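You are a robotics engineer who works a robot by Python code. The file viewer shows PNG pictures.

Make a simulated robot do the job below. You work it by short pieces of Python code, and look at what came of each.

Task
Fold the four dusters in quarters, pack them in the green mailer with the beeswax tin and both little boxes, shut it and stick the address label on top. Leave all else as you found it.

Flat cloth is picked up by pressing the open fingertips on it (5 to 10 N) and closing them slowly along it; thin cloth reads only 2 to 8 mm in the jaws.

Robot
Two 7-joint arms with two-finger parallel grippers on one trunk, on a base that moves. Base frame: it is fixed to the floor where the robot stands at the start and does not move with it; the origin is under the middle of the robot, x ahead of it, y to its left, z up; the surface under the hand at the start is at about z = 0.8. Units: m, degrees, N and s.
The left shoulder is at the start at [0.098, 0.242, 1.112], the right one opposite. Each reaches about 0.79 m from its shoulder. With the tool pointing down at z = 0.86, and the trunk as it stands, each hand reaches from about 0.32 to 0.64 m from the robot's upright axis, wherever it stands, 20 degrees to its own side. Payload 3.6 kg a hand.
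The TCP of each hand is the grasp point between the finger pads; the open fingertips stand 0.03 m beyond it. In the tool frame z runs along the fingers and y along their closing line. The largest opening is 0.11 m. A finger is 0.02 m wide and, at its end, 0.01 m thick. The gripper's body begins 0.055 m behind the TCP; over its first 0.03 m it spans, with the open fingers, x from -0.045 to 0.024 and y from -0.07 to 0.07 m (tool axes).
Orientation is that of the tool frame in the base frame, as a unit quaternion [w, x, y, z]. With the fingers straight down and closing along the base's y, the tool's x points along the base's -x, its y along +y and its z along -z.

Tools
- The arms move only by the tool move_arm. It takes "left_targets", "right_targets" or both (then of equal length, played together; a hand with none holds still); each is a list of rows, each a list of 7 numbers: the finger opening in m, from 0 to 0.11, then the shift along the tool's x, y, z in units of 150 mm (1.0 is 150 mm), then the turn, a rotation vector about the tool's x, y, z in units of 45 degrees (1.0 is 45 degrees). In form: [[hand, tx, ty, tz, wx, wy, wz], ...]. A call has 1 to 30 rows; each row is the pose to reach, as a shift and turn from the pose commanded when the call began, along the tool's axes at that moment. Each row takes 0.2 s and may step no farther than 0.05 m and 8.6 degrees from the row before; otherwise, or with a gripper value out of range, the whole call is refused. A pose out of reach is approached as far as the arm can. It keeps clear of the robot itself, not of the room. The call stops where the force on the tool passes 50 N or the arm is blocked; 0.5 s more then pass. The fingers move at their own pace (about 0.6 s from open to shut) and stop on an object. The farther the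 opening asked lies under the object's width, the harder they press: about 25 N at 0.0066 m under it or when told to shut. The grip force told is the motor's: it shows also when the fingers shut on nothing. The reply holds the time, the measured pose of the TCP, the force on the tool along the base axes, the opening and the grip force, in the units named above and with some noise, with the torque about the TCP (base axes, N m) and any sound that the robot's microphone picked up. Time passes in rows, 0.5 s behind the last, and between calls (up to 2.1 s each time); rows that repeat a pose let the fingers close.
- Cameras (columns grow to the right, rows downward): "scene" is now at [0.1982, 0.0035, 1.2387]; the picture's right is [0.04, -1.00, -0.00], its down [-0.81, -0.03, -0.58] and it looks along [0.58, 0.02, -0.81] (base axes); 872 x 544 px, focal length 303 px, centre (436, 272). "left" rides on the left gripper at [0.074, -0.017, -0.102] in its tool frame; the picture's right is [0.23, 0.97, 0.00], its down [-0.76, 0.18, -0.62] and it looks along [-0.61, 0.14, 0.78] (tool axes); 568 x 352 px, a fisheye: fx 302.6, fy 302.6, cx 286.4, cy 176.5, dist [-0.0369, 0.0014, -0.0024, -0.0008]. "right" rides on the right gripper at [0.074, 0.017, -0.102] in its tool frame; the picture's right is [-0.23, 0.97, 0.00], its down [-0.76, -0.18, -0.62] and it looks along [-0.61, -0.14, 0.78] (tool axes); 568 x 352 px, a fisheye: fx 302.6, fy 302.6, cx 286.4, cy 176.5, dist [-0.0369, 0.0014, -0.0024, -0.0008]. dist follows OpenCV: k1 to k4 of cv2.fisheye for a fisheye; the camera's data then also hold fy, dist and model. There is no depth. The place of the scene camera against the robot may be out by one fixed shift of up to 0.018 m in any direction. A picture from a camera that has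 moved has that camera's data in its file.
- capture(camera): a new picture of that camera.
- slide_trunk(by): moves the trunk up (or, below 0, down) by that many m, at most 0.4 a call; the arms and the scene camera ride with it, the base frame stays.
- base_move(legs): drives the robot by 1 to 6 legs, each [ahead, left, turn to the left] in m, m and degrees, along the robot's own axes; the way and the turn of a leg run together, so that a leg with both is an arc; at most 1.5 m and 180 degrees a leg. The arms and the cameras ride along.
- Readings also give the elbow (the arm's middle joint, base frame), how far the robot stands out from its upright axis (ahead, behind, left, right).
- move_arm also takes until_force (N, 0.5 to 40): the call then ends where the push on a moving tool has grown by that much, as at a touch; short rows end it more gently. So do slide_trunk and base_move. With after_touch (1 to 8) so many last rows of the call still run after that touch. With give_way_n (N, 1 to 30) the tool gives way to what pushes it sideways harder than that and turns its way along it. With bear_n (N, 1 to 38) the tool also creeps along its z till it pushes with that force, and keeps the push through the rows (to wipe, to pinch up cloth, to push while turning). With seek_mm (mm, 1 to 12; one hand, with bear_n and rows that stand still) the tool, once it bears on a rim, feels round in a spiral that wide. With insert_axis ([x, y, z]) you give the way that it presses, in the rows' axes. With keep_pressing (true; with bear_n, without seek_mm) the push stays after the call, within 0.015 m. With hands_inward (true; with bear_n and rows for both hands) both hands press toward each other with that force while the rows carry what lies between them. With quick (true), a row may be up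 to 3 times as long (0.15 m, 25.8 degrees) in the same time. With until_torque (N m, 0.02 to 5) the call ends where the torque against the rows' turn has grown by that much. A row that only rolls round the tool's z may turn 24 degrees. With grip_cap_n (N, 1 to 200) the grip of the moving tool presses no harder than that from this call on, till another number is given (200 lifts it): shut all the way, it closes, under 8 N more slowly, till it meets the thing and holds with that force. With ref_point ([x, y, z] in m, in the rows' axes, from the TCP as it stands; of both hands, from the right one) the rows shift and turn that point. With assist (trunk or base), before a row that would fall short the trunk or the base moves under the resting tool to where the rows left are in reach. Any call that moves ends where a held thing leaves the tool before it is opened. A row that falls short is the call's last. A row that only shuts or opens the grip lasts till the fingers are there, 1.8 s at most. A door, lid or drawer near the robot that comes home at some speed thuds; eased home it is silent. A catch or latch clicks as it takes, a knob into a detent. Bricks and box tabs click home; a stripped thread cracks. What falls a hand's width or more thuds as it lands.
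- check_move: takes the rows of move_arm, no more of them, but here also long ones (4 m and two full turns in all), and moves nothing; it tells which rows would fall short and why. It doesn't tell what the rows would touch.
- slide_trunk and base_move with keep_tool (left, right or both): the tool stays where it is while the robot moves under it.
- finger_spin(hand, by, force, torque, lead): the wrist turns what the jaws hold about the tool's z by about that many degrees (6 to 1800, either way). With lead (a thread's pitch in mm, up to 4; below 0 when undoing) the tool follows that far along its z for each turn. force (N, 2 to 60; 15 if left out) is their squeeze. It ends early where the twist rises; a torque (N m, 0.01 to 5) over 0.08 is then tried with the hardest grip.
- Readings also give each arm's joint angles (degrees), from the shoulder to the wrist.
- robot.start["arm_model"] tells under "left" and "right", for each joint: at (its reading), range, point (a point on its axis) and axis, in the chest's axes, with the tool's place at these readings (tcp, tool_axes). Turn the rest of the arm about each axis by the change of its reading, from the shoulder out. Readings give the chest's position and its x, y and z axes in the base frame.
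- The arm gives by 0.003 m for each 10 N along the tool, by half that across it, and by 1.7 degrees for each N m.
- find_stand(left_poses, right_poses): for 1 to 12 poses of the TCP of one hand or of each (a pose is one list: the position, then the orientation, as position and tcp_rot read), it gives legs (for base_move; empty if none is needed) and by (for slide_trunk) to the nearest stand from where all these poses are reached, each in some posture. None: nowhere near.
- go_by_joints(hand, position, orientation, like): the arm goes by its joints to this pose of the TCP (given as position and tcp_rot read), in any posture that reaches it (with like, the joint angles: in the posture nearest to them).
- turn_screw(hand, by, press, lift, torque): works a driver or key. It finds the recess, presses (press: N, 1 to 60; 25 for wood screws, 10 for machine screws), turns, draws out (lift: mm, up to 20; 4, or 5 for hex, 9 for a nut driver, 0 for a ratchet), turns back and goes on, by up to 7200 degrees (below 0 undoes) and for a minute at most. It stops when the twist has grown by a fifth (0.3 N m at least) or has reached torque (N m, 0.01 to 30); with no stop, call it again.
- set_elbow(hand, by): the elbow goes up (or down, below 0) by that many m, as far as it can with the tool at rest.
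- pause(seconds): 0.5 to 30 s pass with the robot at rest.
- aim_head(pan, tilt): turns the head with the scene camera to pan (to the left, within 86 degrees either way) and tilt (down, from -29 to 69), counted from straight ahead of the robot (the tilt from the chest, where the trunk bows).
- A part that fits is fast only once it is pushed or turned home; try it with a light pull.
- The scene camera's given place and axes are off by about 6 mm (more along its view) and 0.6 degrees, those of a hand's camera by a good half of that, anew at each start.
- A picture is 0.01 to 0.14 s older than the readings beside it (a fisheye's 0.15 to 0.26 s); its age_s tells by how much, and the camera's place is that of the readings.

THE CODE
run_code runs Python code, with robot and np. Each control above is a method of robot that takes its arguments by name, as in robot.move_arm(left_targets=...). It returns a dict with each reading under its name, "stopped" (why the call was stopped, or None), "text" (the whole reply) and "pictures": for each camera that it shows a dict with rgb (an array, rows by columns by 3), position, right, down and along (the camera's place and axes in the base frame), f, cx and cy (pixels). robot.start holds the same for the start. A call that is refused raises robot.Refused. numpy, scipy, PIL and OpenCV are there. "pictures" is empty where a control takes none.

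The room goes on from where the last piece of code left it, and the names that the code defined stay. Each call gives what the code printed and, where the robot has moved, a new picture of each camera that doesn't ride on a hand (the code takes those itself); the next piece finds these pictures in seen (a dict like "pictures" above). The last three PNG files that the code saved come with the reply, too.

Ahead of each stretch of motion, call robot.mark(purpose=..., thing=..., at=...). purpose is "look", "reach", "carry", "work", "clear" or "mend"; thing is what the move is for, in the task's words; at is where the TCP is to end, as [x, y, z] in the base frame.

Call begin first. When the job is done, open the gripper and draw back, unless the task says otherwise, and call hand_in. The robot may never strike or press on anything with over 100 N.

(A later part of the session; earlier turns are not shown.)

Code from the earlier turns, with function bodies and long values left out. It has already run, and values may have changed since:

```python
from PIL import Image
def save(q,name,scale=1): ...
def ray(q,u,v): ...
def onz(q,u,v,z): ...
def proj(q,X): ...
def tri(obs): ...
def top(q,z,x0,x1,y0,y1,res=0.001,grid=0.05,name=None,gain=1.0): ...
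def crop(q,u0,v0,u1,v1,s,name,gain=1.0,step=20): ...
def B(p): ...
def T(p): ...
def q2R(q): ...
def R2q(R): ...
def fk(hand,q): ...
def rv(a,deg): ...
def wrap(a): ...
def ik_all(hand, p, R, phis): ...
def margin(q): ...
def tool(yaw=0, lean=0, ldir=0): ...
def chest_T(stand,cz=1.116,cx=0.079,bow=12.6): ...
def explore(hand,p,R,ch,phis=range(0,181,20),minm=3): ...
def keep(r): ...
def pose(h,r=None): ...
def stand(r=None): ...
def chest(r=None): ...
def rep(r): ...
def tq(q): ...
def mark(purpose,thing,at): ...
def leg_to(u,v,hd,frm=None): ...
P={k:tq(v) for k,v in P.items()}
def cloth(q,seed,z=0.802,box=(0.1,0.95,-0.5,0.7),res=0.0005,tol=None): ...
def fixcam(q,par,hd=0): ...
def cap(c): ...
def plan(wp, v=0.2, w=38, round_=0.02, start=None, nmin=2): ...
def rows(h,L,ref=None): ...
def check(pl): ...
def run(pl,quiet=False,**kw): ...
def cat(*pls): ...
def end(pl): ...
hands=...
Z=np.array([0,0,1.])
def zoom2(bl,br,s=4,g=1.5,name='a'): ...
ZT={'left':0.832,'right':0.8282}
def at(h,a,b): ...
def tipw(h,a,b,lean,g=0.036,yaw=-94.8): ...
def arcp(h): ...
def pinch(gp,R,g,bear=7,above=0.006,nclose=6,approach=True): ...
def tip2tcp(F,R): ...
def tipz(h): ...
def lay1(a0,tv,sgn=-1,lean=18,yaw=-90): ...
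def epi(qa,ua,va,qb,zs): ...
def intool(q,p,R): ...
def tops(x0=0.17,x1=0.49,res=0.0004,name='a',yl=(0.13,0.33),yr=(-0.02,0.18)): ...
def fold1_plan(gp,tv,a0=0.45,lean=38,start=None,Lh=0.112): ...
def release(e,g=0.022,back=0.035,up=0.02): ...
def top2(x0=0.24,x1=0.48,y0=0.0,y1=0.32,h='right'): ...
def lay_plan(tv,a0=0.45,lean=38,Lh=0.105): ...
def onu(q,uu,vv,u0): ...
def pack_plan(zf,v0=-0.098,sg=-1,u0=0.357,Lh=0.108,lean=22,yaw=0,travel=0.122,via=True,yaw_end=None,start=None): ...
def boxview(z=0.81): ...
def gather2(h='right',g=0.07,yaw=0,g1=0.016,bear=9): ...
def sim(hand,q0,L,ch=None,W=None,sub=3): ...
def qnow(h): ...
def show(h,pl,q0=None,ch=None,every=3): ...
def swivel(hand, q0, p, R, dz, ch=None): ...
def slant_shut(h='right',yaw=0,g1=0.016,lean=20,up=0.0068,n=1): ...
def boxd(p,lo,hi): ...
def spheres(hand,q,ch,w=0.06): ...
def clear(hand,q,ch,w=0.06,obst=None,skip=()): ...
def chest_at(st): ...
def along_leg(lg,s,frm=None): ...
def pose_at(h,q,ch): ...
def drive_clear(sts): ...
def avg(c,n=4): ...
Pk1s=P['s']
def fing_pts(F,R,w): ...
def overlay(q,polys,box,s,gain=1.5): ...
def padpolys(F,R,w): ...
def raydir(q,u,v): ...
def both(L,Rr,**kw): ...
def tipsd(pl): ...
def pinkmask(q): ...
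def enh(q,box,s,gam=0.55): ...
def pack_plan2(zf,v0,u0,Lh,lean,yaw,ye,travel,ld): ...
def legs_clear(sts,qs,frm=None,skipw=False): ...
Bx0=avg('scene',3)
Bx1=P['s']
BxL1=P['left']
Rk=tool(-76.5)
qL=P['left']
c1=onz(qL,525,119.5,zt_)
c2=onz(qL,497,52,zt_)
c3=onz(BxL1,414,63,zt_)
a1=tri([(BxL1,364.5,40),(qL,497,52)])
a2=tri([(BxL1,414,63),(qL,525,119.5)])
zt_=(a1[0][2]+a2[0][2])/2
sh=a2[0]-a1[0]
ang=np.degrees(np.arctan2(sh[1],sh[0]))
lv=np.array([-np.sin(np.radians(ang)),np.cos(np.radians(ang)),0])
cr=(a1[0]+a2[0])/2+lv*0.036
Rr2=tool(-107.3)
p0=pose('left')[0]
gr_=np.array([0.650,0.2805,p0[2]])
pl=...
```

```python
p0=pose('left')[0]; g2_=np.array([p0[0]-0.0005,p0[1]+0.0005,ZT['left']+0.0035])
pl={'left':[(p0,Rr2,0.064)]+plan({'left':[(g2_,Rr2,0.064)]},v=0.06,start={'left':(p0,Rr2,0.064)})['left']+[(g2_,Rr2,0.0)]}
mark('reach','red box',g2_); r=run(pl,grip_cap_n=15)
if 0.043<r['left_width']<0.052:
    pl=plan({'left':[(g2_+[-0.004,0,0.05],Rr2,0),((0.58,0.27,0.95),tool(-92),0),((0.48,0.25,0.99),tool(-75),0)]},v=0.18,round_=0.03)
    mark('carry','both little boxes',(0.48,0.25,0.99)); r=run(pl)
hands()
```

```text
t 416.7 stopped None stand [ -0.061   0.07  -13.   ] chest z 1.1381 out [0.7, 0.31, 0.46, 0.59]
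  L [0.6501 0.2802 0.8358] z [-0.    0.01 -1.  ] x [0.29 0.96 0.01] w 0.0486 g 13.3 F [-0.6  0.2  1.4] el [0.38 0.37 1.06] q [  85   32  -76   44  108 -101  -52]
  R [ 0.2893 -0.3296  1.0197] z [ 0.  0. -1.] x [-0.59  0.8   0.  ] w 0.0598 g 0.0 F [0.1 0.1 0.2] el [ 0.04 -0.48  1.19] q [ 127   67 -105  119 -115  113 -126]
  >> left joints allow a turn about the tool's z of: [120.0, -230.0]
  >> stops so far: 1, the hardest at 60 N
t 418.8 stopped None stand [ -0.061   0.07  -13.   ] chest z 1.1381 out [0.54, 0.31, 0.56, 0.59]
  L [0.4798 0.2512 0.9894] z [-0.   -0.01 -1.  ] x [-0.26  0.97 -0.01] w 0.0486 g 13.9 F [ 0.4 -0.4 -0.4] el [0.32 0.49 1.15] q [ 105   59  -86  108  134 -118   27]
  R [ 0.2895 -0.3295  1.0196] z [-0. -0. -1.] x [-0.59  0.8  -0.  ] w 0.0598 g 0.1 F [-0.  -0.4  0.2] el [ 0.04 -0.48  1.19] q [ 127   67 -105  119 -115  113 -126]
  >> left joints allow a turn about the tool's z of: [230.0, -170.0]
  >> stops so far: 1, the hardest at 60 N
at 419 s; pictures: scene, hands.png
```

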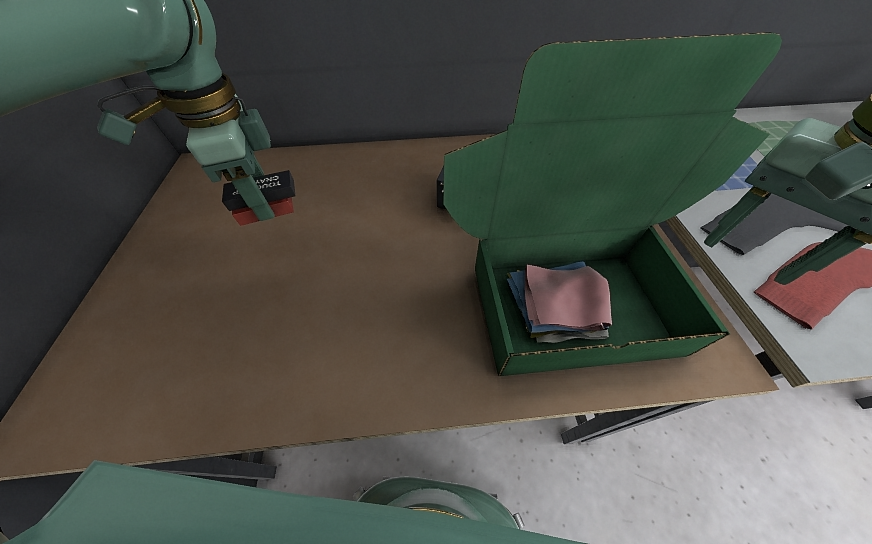

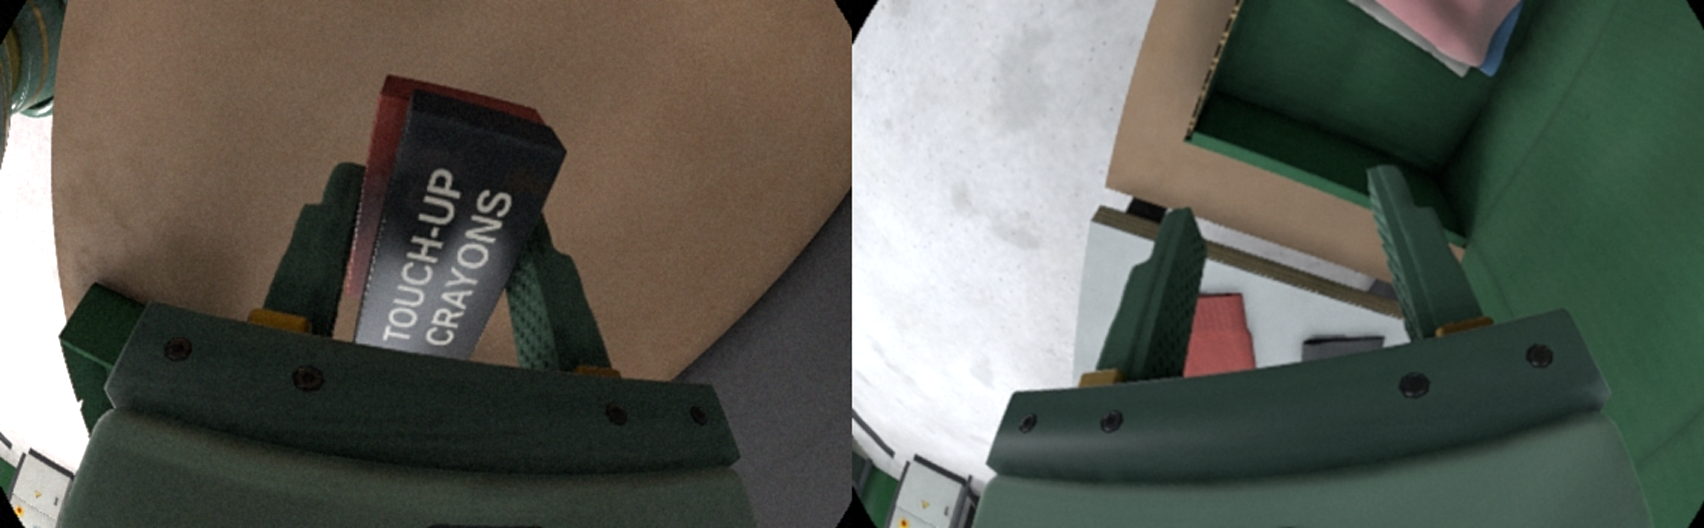

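```python
qL1,qR1=qnow('left'),qnow('right')
for st in [(-0.12,-0.50,30),(-0.12,-0.55,40),(-0.12,-0.60,50),(-0.12,-0.54,50),(-0.12,-0.62,60),(-0.12,-0.66,50)]:
    ch=chest_at(st); p0,R0_=pose_at('right',qR1,ch); pl0,RL0=pose_at('left',qL1,ch)
    print(st,'R at',np.round(p0,2),'L at',np.round(pl0,2),legs_clear([(-0.15,-0.27,st[2]*0.25),st],{'right':qR1,'left':qL1})[1])
    for yaw,lean in [(-90,0),(-90,10),(-110,10),(-70,10)]:
        Rg=tool(yaw,lean,yaw+180); pg=tip2tcp((0.542,-0.38,0.807),Rg)
        pl=plan({'right':[((0.54,-0.53,0.97),tool(yaw*0.7),0.08),(pg+Z*0.06,Rg,0.08),(pg,Rg,0.08)]},start={'right':(p0,R0_,0.07)},v=0.3,w=70)
        o=sim('right',qR1,pl['right'],ch); print('    R',yaw,lean,min(clear('right',x[0],ch,0.08,skip=('body',)) for x in o),clear('right',o[-1][0],ch,0.08),round(max(x[2] for x in o),3),np.round(o[-1][0]).astype(int))
    pl=plan({'left':[((0.31,-0.31,0.98),tool(0),0.05),((0.31,-0.31,0.84),tool(0),0.05)]},start={'left':(pl0,RL0,0.07)},v=0.3)
    o=sim('left',qL1,pl['left'],ch); print('    L',round(max(x[2] for x in o),3),np.round(o[-1][0]).astype(int))
```

```text
(-0.12, -0.5, 30) R at [ 0.41 -0.55  1.02] L at [0.15 0.   0.99] {'right': (0.046, 'flaps', 'body', np.float64(0.7)), 'left': (0.082, 'wallL', 'upper', np.float64(0.0))}
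    R -90 0 (-0.006, 'flaps', 'fore') (-0.006, 'flaps', 'fore') 0.0 [  93   26  -97   57 -118   92  -56]
    R -90 10 (0.016, 'flaps', 'fore') (0.016, 'flaps', 'fore') 0.0 [  90   34  -92   65 -114   83  -53]
    R -110 10 (0.008, 'flaps', 'fore') (0.007, 'flaps', 'body') 0.0 [  89   35  -91   69 -119   83  -29]
    R -70 10 (0.013, 'flaps', 'cam') (0.021, 'flaps', 'fore') 0.0 [  92   32  -94   60 -109   85  -78]
    L 0.0 [  95    1 -102   82  113  -93   80]
(-0.12, -0.55, 40) R at [ 0.41 -0.51  1.02] L at [ 0.06 -0.01  0.99] {'right': (0.014, 'flaps', 'body', np.float64(0.85)), 'left': (0.082, 'wallL', 'upper', np.float64(0.0))}
    R -90 0 (0.004, 'flaps', 'fore') (0.004, 'flaps', 'fore') 0.0 [  94   36  -98   64 -117   91  -49]
    R -90 10 (0.009, 'flaps', 'cam') (0.024, 'flaps', 'fore') 0.0 [  91   44  -94   71 -113   80  -46]
    R -110 10 (0.014, 'flaps', 'cam') (0.007, 'flaps', 'body') 0.0 [  90   45  -93   75 -118   80  -22]
    R -70 10 (0.012, 'flaps', 'finger') (0.029, 'flaps', 'body') 0.0 [  92   42  -96   66 -108   82  -71]
    L 0.0 [  93   -8 -100   68  114  -94   65]
(-0.12, -0.6, 50) R at [ 0.39 -0.47  1.02] L at [-0.04 -0.04  0.99] {'right': (0.017, 'flaps', 'body', np.float64(1.0)), 'left': (0.082, 'wallL', 'upper', np.float64(0.0))}
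    R -90 0 (-0.007, 'flaps', 'finger') (0.012, 'flaps', 'fore') 0.0 [  95   46 -100   67 -115   89  -45]
    R -90 10 (-0.006, 'flaps', 'finger') (0.024, 'flaps', 'body') 0.0 [  93   53  -97   75 -110   77  -41]
    R -110 10 (-0.001, 'flaps', 'finger') (0.007, 'flaps', 'body') 0.0 [  92   54  -96   78 -115   77  -16]
    R -70 10 (-0.011, 'flaps', 'finger') (0.029, 'flaps', 'body') 0.0 [  93   52  -99   71 -105   79  -66]
    L 0.0 [ 91 -21 -98  46 116 -96  47]
(-0.12, -0.54, 50) R at [ 0.39 -0.41  1.02] L at [-0.04  0.02  0.99] {'right': (0.003, 'lid', 'body', np.float64(1.0)), 'left': (0.082, 'wallL', 'upper', np.float64(0.0))}
    R -90 0 (-0.007, 'flaps', 'finger') (0.013, 'flaps', 'fore') 0.0 [  98   57 -105   79 -113   86  -42]
    R -90 10 (-0.006, 'flaps', 'finger') (0.024, 'flaps', 'body') 0.0 [  97   63 -105   85 -107   73  -40]
    R -110 10 (-0.001, 'flaps', 'finger') (0.007, 'flaps', 'body') 0.0 [  97   64 -104   88 -112   73  -15]
    R -70 10 (-0.011, 'flaps', 'finger') (0.029, 'flaps', 'body') 0.0 [  97   62 -105   81 -103   75  -65]
    L 0.0 [  92  -26 -101   48  116  -95   54]
(-0.12, -0.62, 60) R at [ 0.36 -0.4   1.02] L at [-0.14 -0.05  0.99] {'right': (0.021, 'flaps', 'body', np.float64(1.0)), 'left': (0.082, 'wallL', 'upper', np.float64(0.0))}
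    R -90 0 (-0.007, 'flaps', 'finger') (0.017, 'flaps', 'fore') 0.0 [  99   60 -108   75 -110   84  -40]
    R -90 10 (-0.006, 'flaps', 'finger') (0.024, 'flaps', 'body') 0.0 [ 100   67 -109   82 -104   71  -36]
    R -110 10 (0.002, 'flaps', 'finger') (0.007, 'flaps', 'body') 0.0 [ 100   67 -109   85 -110   71  -11]
    R -70 10 (-0.01, 'flaps', 'finger') (0.029, 'flaps', 'body') 0.0 [ 100   66 -109   78 -100   73  -61]
    L 0.02 [ 89 -44 -98  11 119 -98  25]
(-0.12, -0.66, 50) R at [ 0.39 -0.53  1.02] L at [-0.04 -0.1   0.99] {'right': (0.024, 'flaps', 'body', np.float64(0.95)), 'left': (0.082, 'wallL', 'upper', np.float64(0.0))}
    R -90 0 (0.004, 'flaps', 'fore') (0.004, 'flaps', 'fore') 0.0 [  93   33  -97   50 -115   92  -50]
    R -90 10 (0.01, 'flaps', 'cam') (0.024, 'flaps', 'body') 0.0 [  91   42  -93   62 -112   81  -44]
    R -110 10 (0.011, 'flaps', 'cam') (0.007, 'flaps', 'body') 0.0 [  90   42  -92   65 -117   81  -19]
    R -70 10 (0.013, 'flaps', 'cam') (0.029, 'flaps', 'body') 0.0 [  91   40  -94   56 -107   83  -69]
    L 0.0 [ 91 -18 -96  40 115 -97  38]
at 419 s; pictures: none, as the robot has not moved
```

```python
best=None
for mid_ in [None,(-0.15,-0.27,8),(-0.16,-0.33,10),(-0.17,-0.30,12),(-0.15,-0.36,12)]:
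    sts=([mid_] if mid_ else [])+[(-0.12,-0.54,34)]
    legs,res=legs_clear(sts,{'right':qR1,'left':qL1}); print(mid_,res['right'])
    if best is None or res['right'][0]>best[0]+0.008: best=(res['right'][0],legs)
print(best)
if best[0]>0.028:
    mark('carry','both little boxes',pose_at('left',qL1,chest_at((-0.12,-0.54,34)))[0])
    r=rep(robot.base_move(legs=best[1]))
    hands(); P['s']=cap('scene')
```

```text
None (0.025, 'flaps', 'body', np.float64(0.75))
(-0.15, -0.27, 8) (0.046, 'flaps', 'body', np.float64(0.55))
(-0.16, -0.33, 10) (0.047, 'flaps', 'body', np.float64(1.0))
(-0.17, -0.3, 12) (0.044, 'flaps', 'body', np.float64(0.55))
(-0.15, -0.36, 12) (0.047, 'flaps', 'body', np.float64(1.0))
(0.046, [[-0.07483123717562036, -0.3454362508608478, 21.0], [-0.06934539138351709, -0.2650863625082462, 26.0]])
t 423.4 stopped None stand [-0.117 -0.533 33.8  ] chest z 1.138 out [0.54, 0.32, 0.56, 0.59]
  L [ 0.122  -0.0223  0.9889] z [ 0.   -0.01 -1.  ] x [-0.88  0.47 -0.01] w 0.0486 g 13.4 F [ 0.2 -0.2 -0.8] el [-0.16  0.03  1.15] q [ 105   59  -86  108  134 -118   27]
  R [ 0.4158 -0.5578  1.0197] z [-0. -0. -1.] x [-0.99  0.12  0.  ] w 0.0598 g 0.0 F [-0.1 -0.3  0. ] el [ 0.36 -0.84  1.19] q [ 127   67 -105  119 -115  113 -126]
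  >> stops so far: 1, the hardest at 60 N
at 423 s; pictures: scene, hands.png
```

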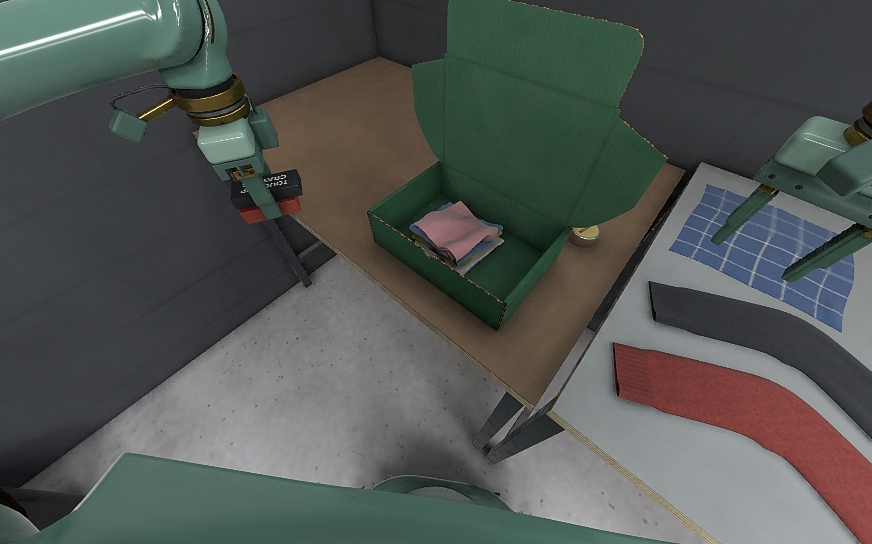

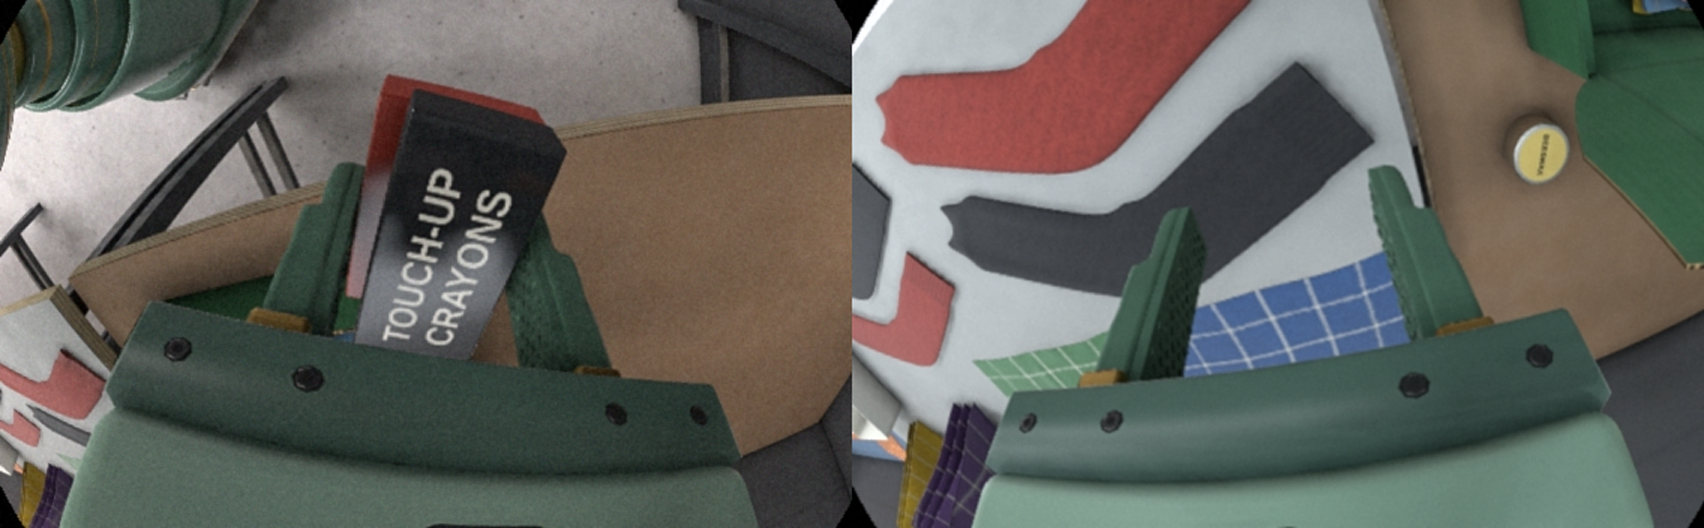

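```python
Bx2=avg('scene',4); TinR=avg('right',4)
crop(Bx2,350,0,690,345,4,'a',1.7)
crop(Bx1,430,20,790,390,4,'b',1.7)
crop(Pk1s,315,0,640,360,4,'c',1.7)
```

```text
at 423 s; pictures: a.png, b.png, c.png
```

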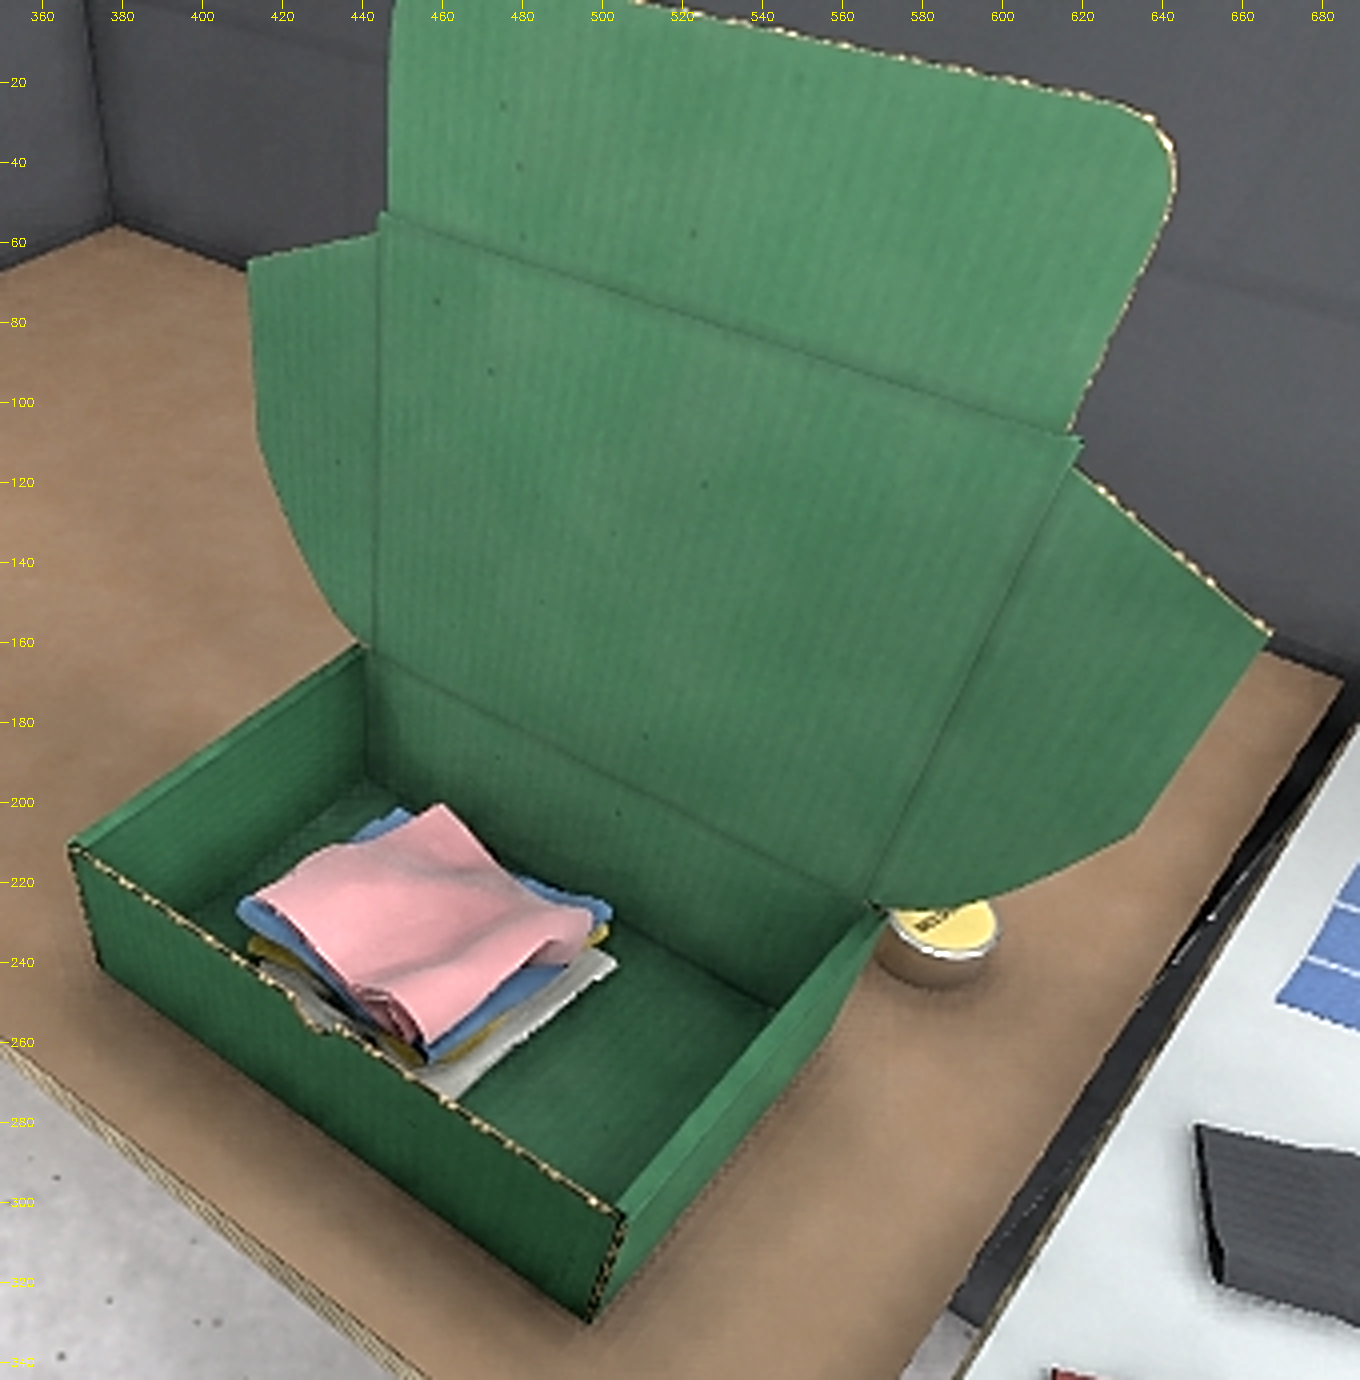

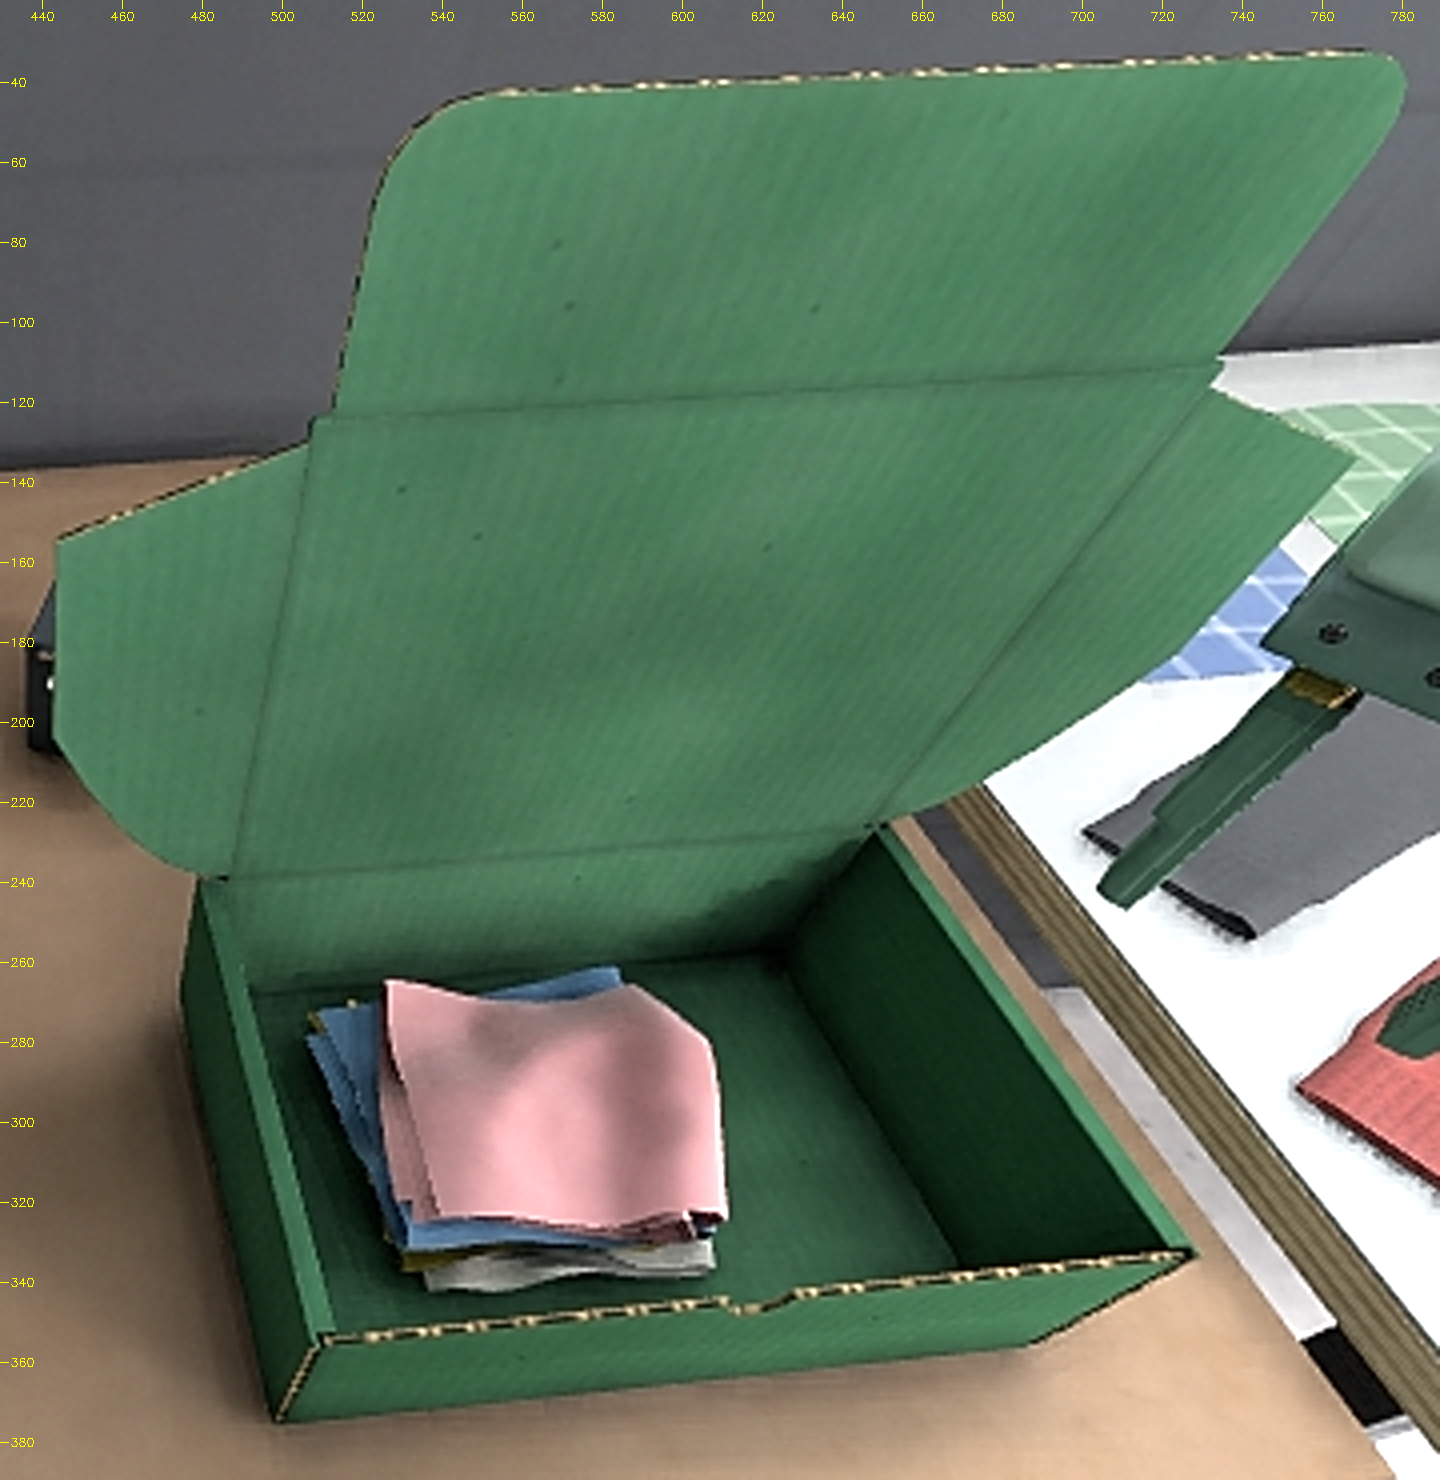

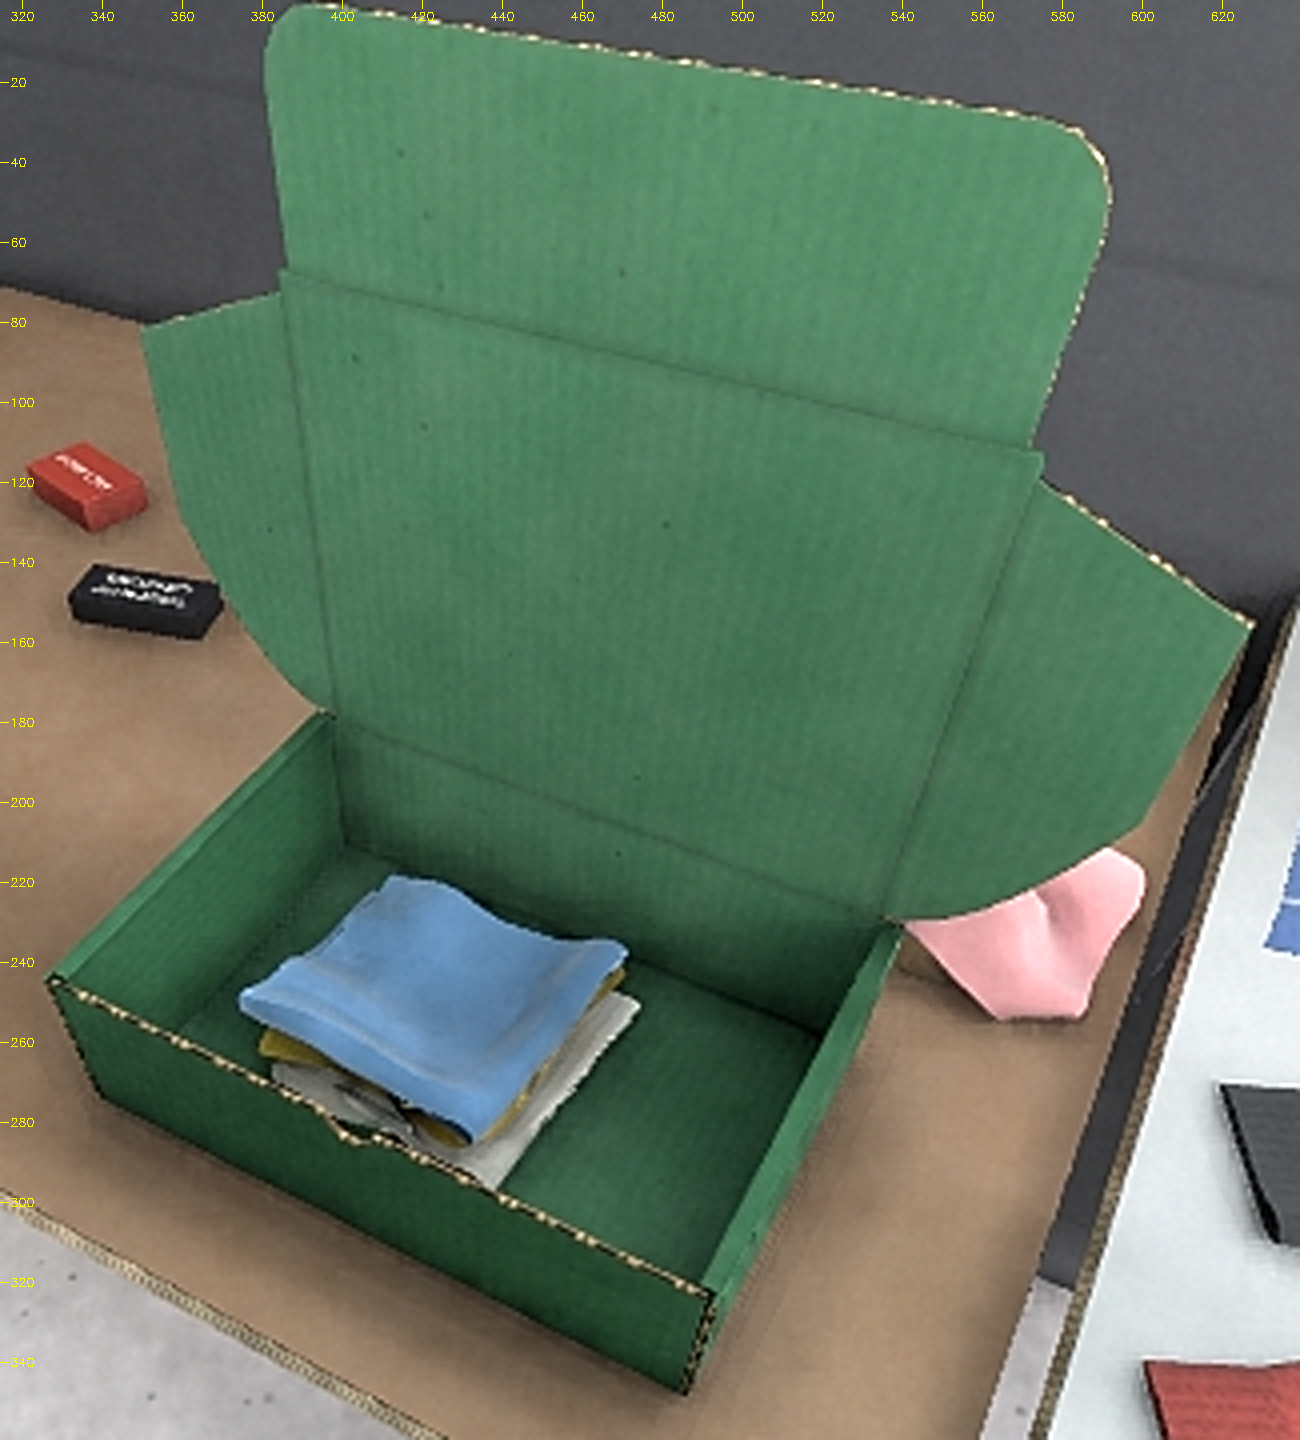

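```python
def px(o,x,y,s=4): return (o[0]+x/s-0.5,o[1]+y/s-0.5)
oa,ob,oc=(350,0),(430,20),(315,0)
F_={'rimFL':[(70,848),(318,1340),(50,980)],'rimFR':[(626,1215),(1197,1252),(715,1294)],'botFL':[(101,966),(276,1422),(102,1098)],'botFR':[(590,1324),(1030,1346),(686,1394)],
'hingeL':[(374,650),(230,880),(336,718)],'hingeR':[(866,904),(874,828),(886,918)],'topL':[(382,212),(313,420),(282,270)],'topR':[(1082,439),(1224,360),(1043,455)],
'flapLtip':[(248,261),(57,541),(142,326)],'flapRtip':[(1272,633),(1357,457),(1254,624)],'flapLknee':[(258,438),(54,738),(183,520)],'flapRknee':[(1137,832),(1183,655),(1143,821)],
'flapLroot':[(380,233),(309,440),(283,293)],'flapRroot':[(1072,467),(1211,388),(1038,479)],'tuckL':[(389,214),(335,414),(289,270)],'tuckR':[(1070,430),(1220,355),(1031,447)],
'floorBL':[(366,778),(245,993),(345,843)],'notch':[(322,1030),(748,1309),(360,1141)],'dotA':[(502,106),(557,244),(401,153)],'dotB':[(693,234),(816,308),(622,272)],'dotC':[(705,485),(768,547),(666,524)],'dotD':[(646,736),(631,800),(637,777)]}
MB={}
for k,(a,b,c) in F_.items():
    MB[k],e=tri([(Bx2,*px(oa,*a)),(Bx1,*px(ob,*b)),(Pk1s,*px(oc,*c))]); print(k,np.round(MB[k],4),e)
print('tuck top',[np.round(onu(Bx1,*px(ob,x,y),0.445),3) for x,y in [(520,92),(1300,54)]])
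top(TinR,0.819,0.48,0.62,-0.45,-0.31,res=0.0002,grid=0.01,name='a',gain=1.2)
top(Bx2,0.819,0.48,0.62,-0.45,-0.31,res=0.0002,grid=0.01,name='b',gain=1.2)
```

```text
rimFL [ 0.251  -0.0716  0.8784] [0.0033, 0.0054, 0.0021]
rimFR [ 0.2479 -0.3686  0.8865] [0.0045, 0.0068, 0.0023]
botFL [ 0.2507 -0.0713  0.7961] [0.0049, 0.0063, 0.0016]
botFR [ 0.2477 -0.3701  0.7999] [0.0044, 0.0069, 0.0025]
hingeL [ 0.4499 -0.0835  0.8809] [0.0043, 0.0057, 0.0016]
hingeR [ 0.4443 -0.3628  0.8856] [0.003, 0.0053, 0.0023]
topL [ 0.4532 -0.0829  1.0749] [0.0023, 0.0032, 0.0012]
topR [ 0.4457 -0.3596  1.0789] [0.002, 0.0019, 0.0008]
flapLtip [ 0.4535 -0.0076  1.0409] [0.0018, 0.0035, 0.0018]
flapRtip [ 0.444  -0.433   1.0464] [0.0022, 0.0035, 0.0014]
flapLknee [ 0.4522 -0.0078  0.9627] [0.0043, 0.0043, 0.0009]
flapRknee [ 0.4422 -0.4333  0.9705] [0.0024, 0.0044, 0.0023]
flapLroot [ 0.4527 -0.0827  1.0681] [0.0021, 0.0023, 0.0007]
flapRroot [ 0.4444 -0.3607  1.0718] [0.0018, 0.0025, 0.0012]
tuckL [ 0.4508 -0.0884  1.0767] [0.0019, 0.0024, 0.0012]
tuckR [ 0.4446 -0.3557  1.0809] [0.0018, 0.0016, 0.0007]
floorBL [ 0.4319 -0.0947  0.8183] [0.0025, 0.0026, 0.0019]
notch [ 0.251  -0.2227  0.8684] [0.0045, 0.0068, 0.0023]
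dotA [ 0.4494 -0.1392  1.1195] [0.0013, 0.0018, 0.0007]
dotB [ 0.4472 -0.2203  1.1005] [0.0015, 0.0021, 0.0011]
dotC [ 0.4468 -0.2448  1.0253] [0.0023, 0.0032, 0.0013]
dotD [ 0.4469 -0.2448  0.9114] [0.0031, 0.0046, 0.0016]
tuck top [array([ 0.445, -0.116,  1.154]), array([ 0.445, -0.314,  1.154])]
at 423 s; pictures: a.png, b.png
```

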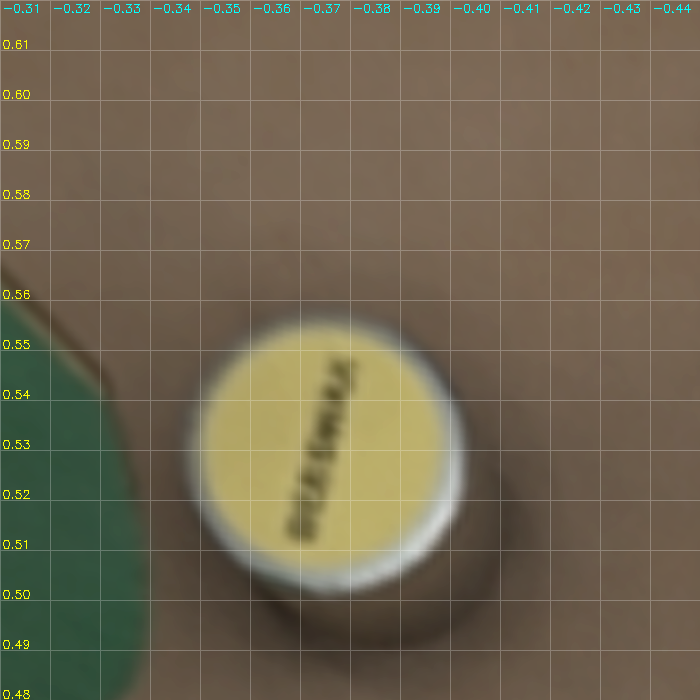

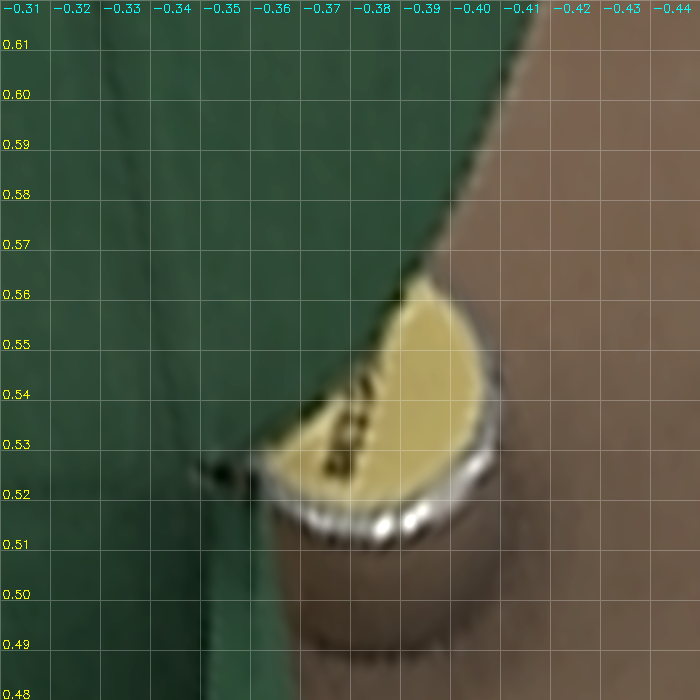

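```python
for k,z in [('botFL',0.80),('botFR',0.80),('rimFL',0.886),('rimFR',0.886),('hingeL',0.886),('hingeR',0.886),('topL',1.08),('topR',1.08),('flapRtip',1.047)]:
    print(k,np.round(onz(Bx2,*px(oa,*F_[k][0]),z),4),np.round(onz(Bx1,*px(ob,*F_[k][1]),z),4),np.round(onz(Pk1s,*px(oc,*F_[k][2]),z),4))
print('white corner',onz(Bx2,*px(oa,620,965),0.812),onz(Bx2,*px(oa,456,1100),0.81))
print('floor BR',onz(Bx2,*px(oa,772,1008),0.803))
a_=top(Bx2,0.886,0.22,0.48,-0.42,-0.04,res=0.0004,grid=0.02,gain=1.7); b_=top(TinR,0.886,0.30,0.56,-0.42,-0.20,res=0.0004,grid=0.02,gain=1.7)
Image.fromarray(np.concatenate([a_,b_],1)).save('a.png')
```

```text
botFL [ 0.2542 -0.0734  0.8   ] [ 0.2432 -0.0687  0.8   ] [ 0.2504 -0.0747  0.8   ]
botFR [ 0.2523 -0.371   0.8   ] [ 0.2407 -0.3663  0.8   ] [ 0.2503 -0.3701  0.8   ]
rimFL [ 0.2502 -0.0787  0.886 ] [ 0.2428 -0.0679  0.886 ] [ 0.2494 -0.0774  0.886 ]
rimFR [ 0.2533 -0.3692  0.886 ] [ 0.241  -0.3644  0.886 ] [ 0.2507 -0.3686  0.886 ]
hingeL [ 0.4502 -0.087   0.886 ] [ 0.438  -0.0798  0.886 ] [ 0.4468 -0.0864  0.886 ]
hingeR [ 0.4484 -0.3627  0.886 ] [ 0.4371 -0.3575  0.886 ] [ 0.4471 -0.3632  0.886 ]
topL [ 0.4467 -0.0903  1.08  ] [ 0.4375 -0.0776  1.08  ] [ 0.4445 -0.0893  1.08  ]
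topR [ 0.4477 -0.3604  1.08  ] [ 0.4398 -0.3533  1.08  ] [ 0.4435 -0.359   1.08  ]
flapRtip [ 0.4474 -0.4336  1.047 ] [ 0.4367 -0.4246  1.047 ] [ 0.4458 -0.4328  1.047 ]
white corner [ 0.415 -0.276  0.812] [ 0.2994 -0.2641  0.81  ]
floor BR [ 0.4475 -0.3444  0.803 ]
Traceback (most recent call last):
  File "code153", line 6, in <module>
    Image.fromarray(np.concatenate([a_,b_],1)).save('a.png')
                    ~~~~~~~~~~~~~~^^^^^^^^^^^
ValueError: all the input array dimensions except for the concatenation axis must match exactly, but along dimension 0, the array at index 0 has size 650 and the array at index 1 has size 651
at 423 s; pictures: none, as the robot has not moved
```

```python
ch=chest()
hv=np.array([0.312,-0.306,0.94])
pl=plan({'left':[((0.23,-0.2,0.985),tool(-12),0),(hv+[0,0.005,0.025],tool(0),0),(hv,tool(0),0)]},v=0.2,round_=0.03)
o=show('left',pl); c=min(clear('left',x[0],ch,0.05) for x in o); print(c)
if c[0]>0.01 and check(pl):
    mark('carry','both little boxes',(0.312,-0.306,0.838)); r=run(pl)
    hands(); P['s']=cap('scene'); P['left']=avg('left',4)
    a_=top(P['left'],0.888,0.22,0.48,-0.42,-0.18,res=0.0004,grid=0.02,gain=1.9); b_=top(P['left'],0.81,0.22,0.48,-0.42,-0.18,res=0.0004,grid=0.02,gain=1.9)
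    Image.fromarray(np.concatenate([a_,b_],1)).save('a.png')
```

```text
0 [ 0.129 -0.033  0.989] el [-0.15  0.03  1.15] wr [ 0.13 -0.03  1.18] q [ 105   57  -86  108  134 -117   30] err 0.0 margin 30 j 5
3 [ 0.187 -0.129  0.987] el [-0.07  0.01  1.16] wr [ 0.19 -0.13  1.18] q [ 108   41  -91  108  133 -112   52] err 0.0 margin 31 j 5
6 [ 0.25  -0.225  0.98 ] el [ 0.02 -0.05  1.17] wr [ 0.25 -0.22  1.17] q [ 109   21  -94   99  131 -107   68] err 0.0 margin 32 j 5
9 [ 0.309 -0.301  0.948] el [ 0.08 -0.12  1.16] wr [ 0.31 -0.3   1.14] q [ 107    4  -96   83  128 -103   77] err 0.0 margin 26 j 2
10 [ 0.312 -0.306  0.94 ] el [ 0.09 -0.12  1.15] wr [ 0.31 -0.31  1.13] q [ 106    3  -96   82  127 -102   77] err 0.0 margin 25 j 2
(0.017, 'tray', 'finger')
check: 11 rows every row is in reach
t 426.1 stopped None stand [-0.117 -0.533 33.8  ] chest z 1.1375 out [0.54, 0.32, 0.3, 0.59]
  L [ 0.3125 -0.3069  0.9403] z [-0.  0. -1.] x [-1.  0.  0.] w 0.0486 g 13.7 F [ 1.1  0.3 -0.6] el [ 0.09 -0.12  1.16] q [ 106    3  -97   82  127 -102   77]
  R [ 0.4158 -0.5582  1.0196] z [ 0.  0. -1.] x [-0.99  0.12  0.  ] w 0.0598 g 0.1 F [ 0.2 -0.4  0. ] el [ 0.36 -0.84  1.19] q [ 127   67 -105  119 -115  114 -126]
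  >> left joints allow a turn about the tool's z of: [280.0, -130.0]
  >> stops so far: 1, the hardest at 60 N
at 426 s; pictures: scene, hands.png, a.png
```

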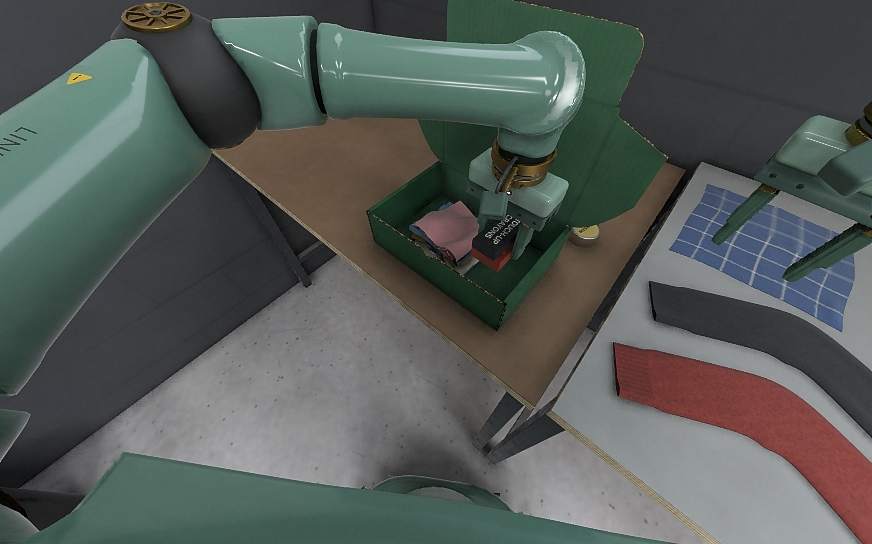

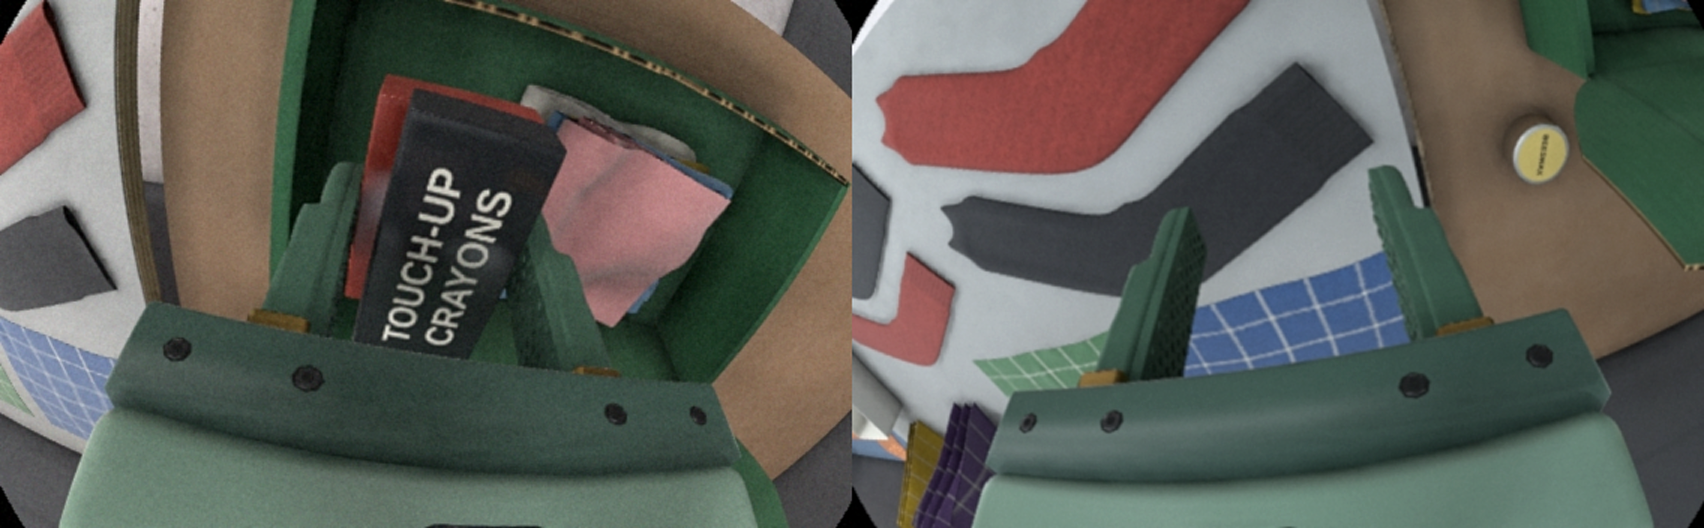

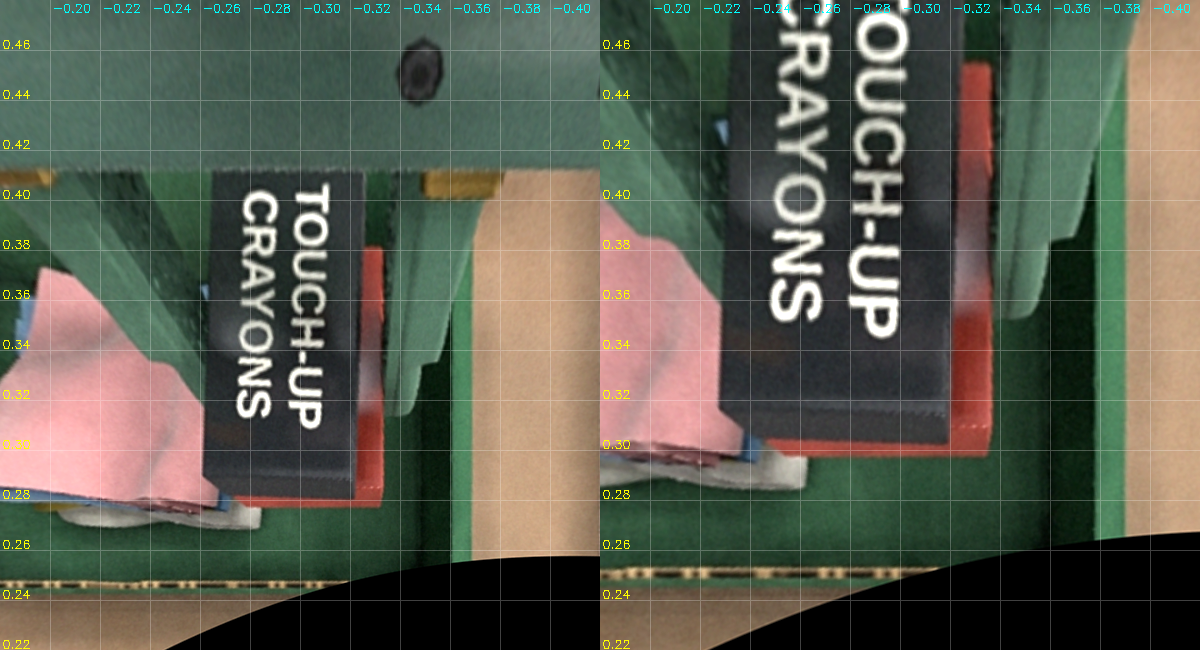

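```python
g3_=np.array([0.312,-0.306,0.849])
r=run(plan({'left':[(g3_,tool(0),0)]},v=0.14),quiet=True)
r=run(plan({'left':[(g3_-Z*0.016,tool(0),0)]},v=0.025),until_force=3)
hands(); P['s']=cap('scene'); crop(P['s'],440,190,590,340,6,'a',1.7)
```

```text
t 428.8 stopped stopped in row 4 (left hand): the force on the tool changed by as much as was asked; the commanded pose now lies on the row's line, as far along as the tool got stand [-0.117 -0.533 33.7  ] chest z 1.1374 out [0.54, 0.32, 0.3, 0.59]
  L [ 0.3123 -0.3058  0.8406] z [ 0.01 -0.   -1.  ] x [-1.   -0.   -0.01] w 0.0486 g 13.1 F [-0.2  0.1 -0.5] el [ 0.09 -0.13  1.09] q [  94    2 -100   79  113  -93   73]
  R [ 0.4157 -0.5588  1.0195] z [ 0.  0. -1.] x [-0.99  0.12  0.  ] w 0.0598 g 0.0 F [-0.5 -0.1  0.4] el [ 0.36 -0.84  1.19] q [ 127   67 -105  119 -115  114 -126]
  >> left joints allow a turn about the tool's z of: [250.0, -130.0]
  >> stops so far: 1, the hardest at 60 N
  >> stopped in row 4 (left hand): the force on the tool changed by as much as was asked; the commanded pose now lies on the row's line, as far along as the tool got
at 429 s; pictures: scene, hands.png, a.png
```

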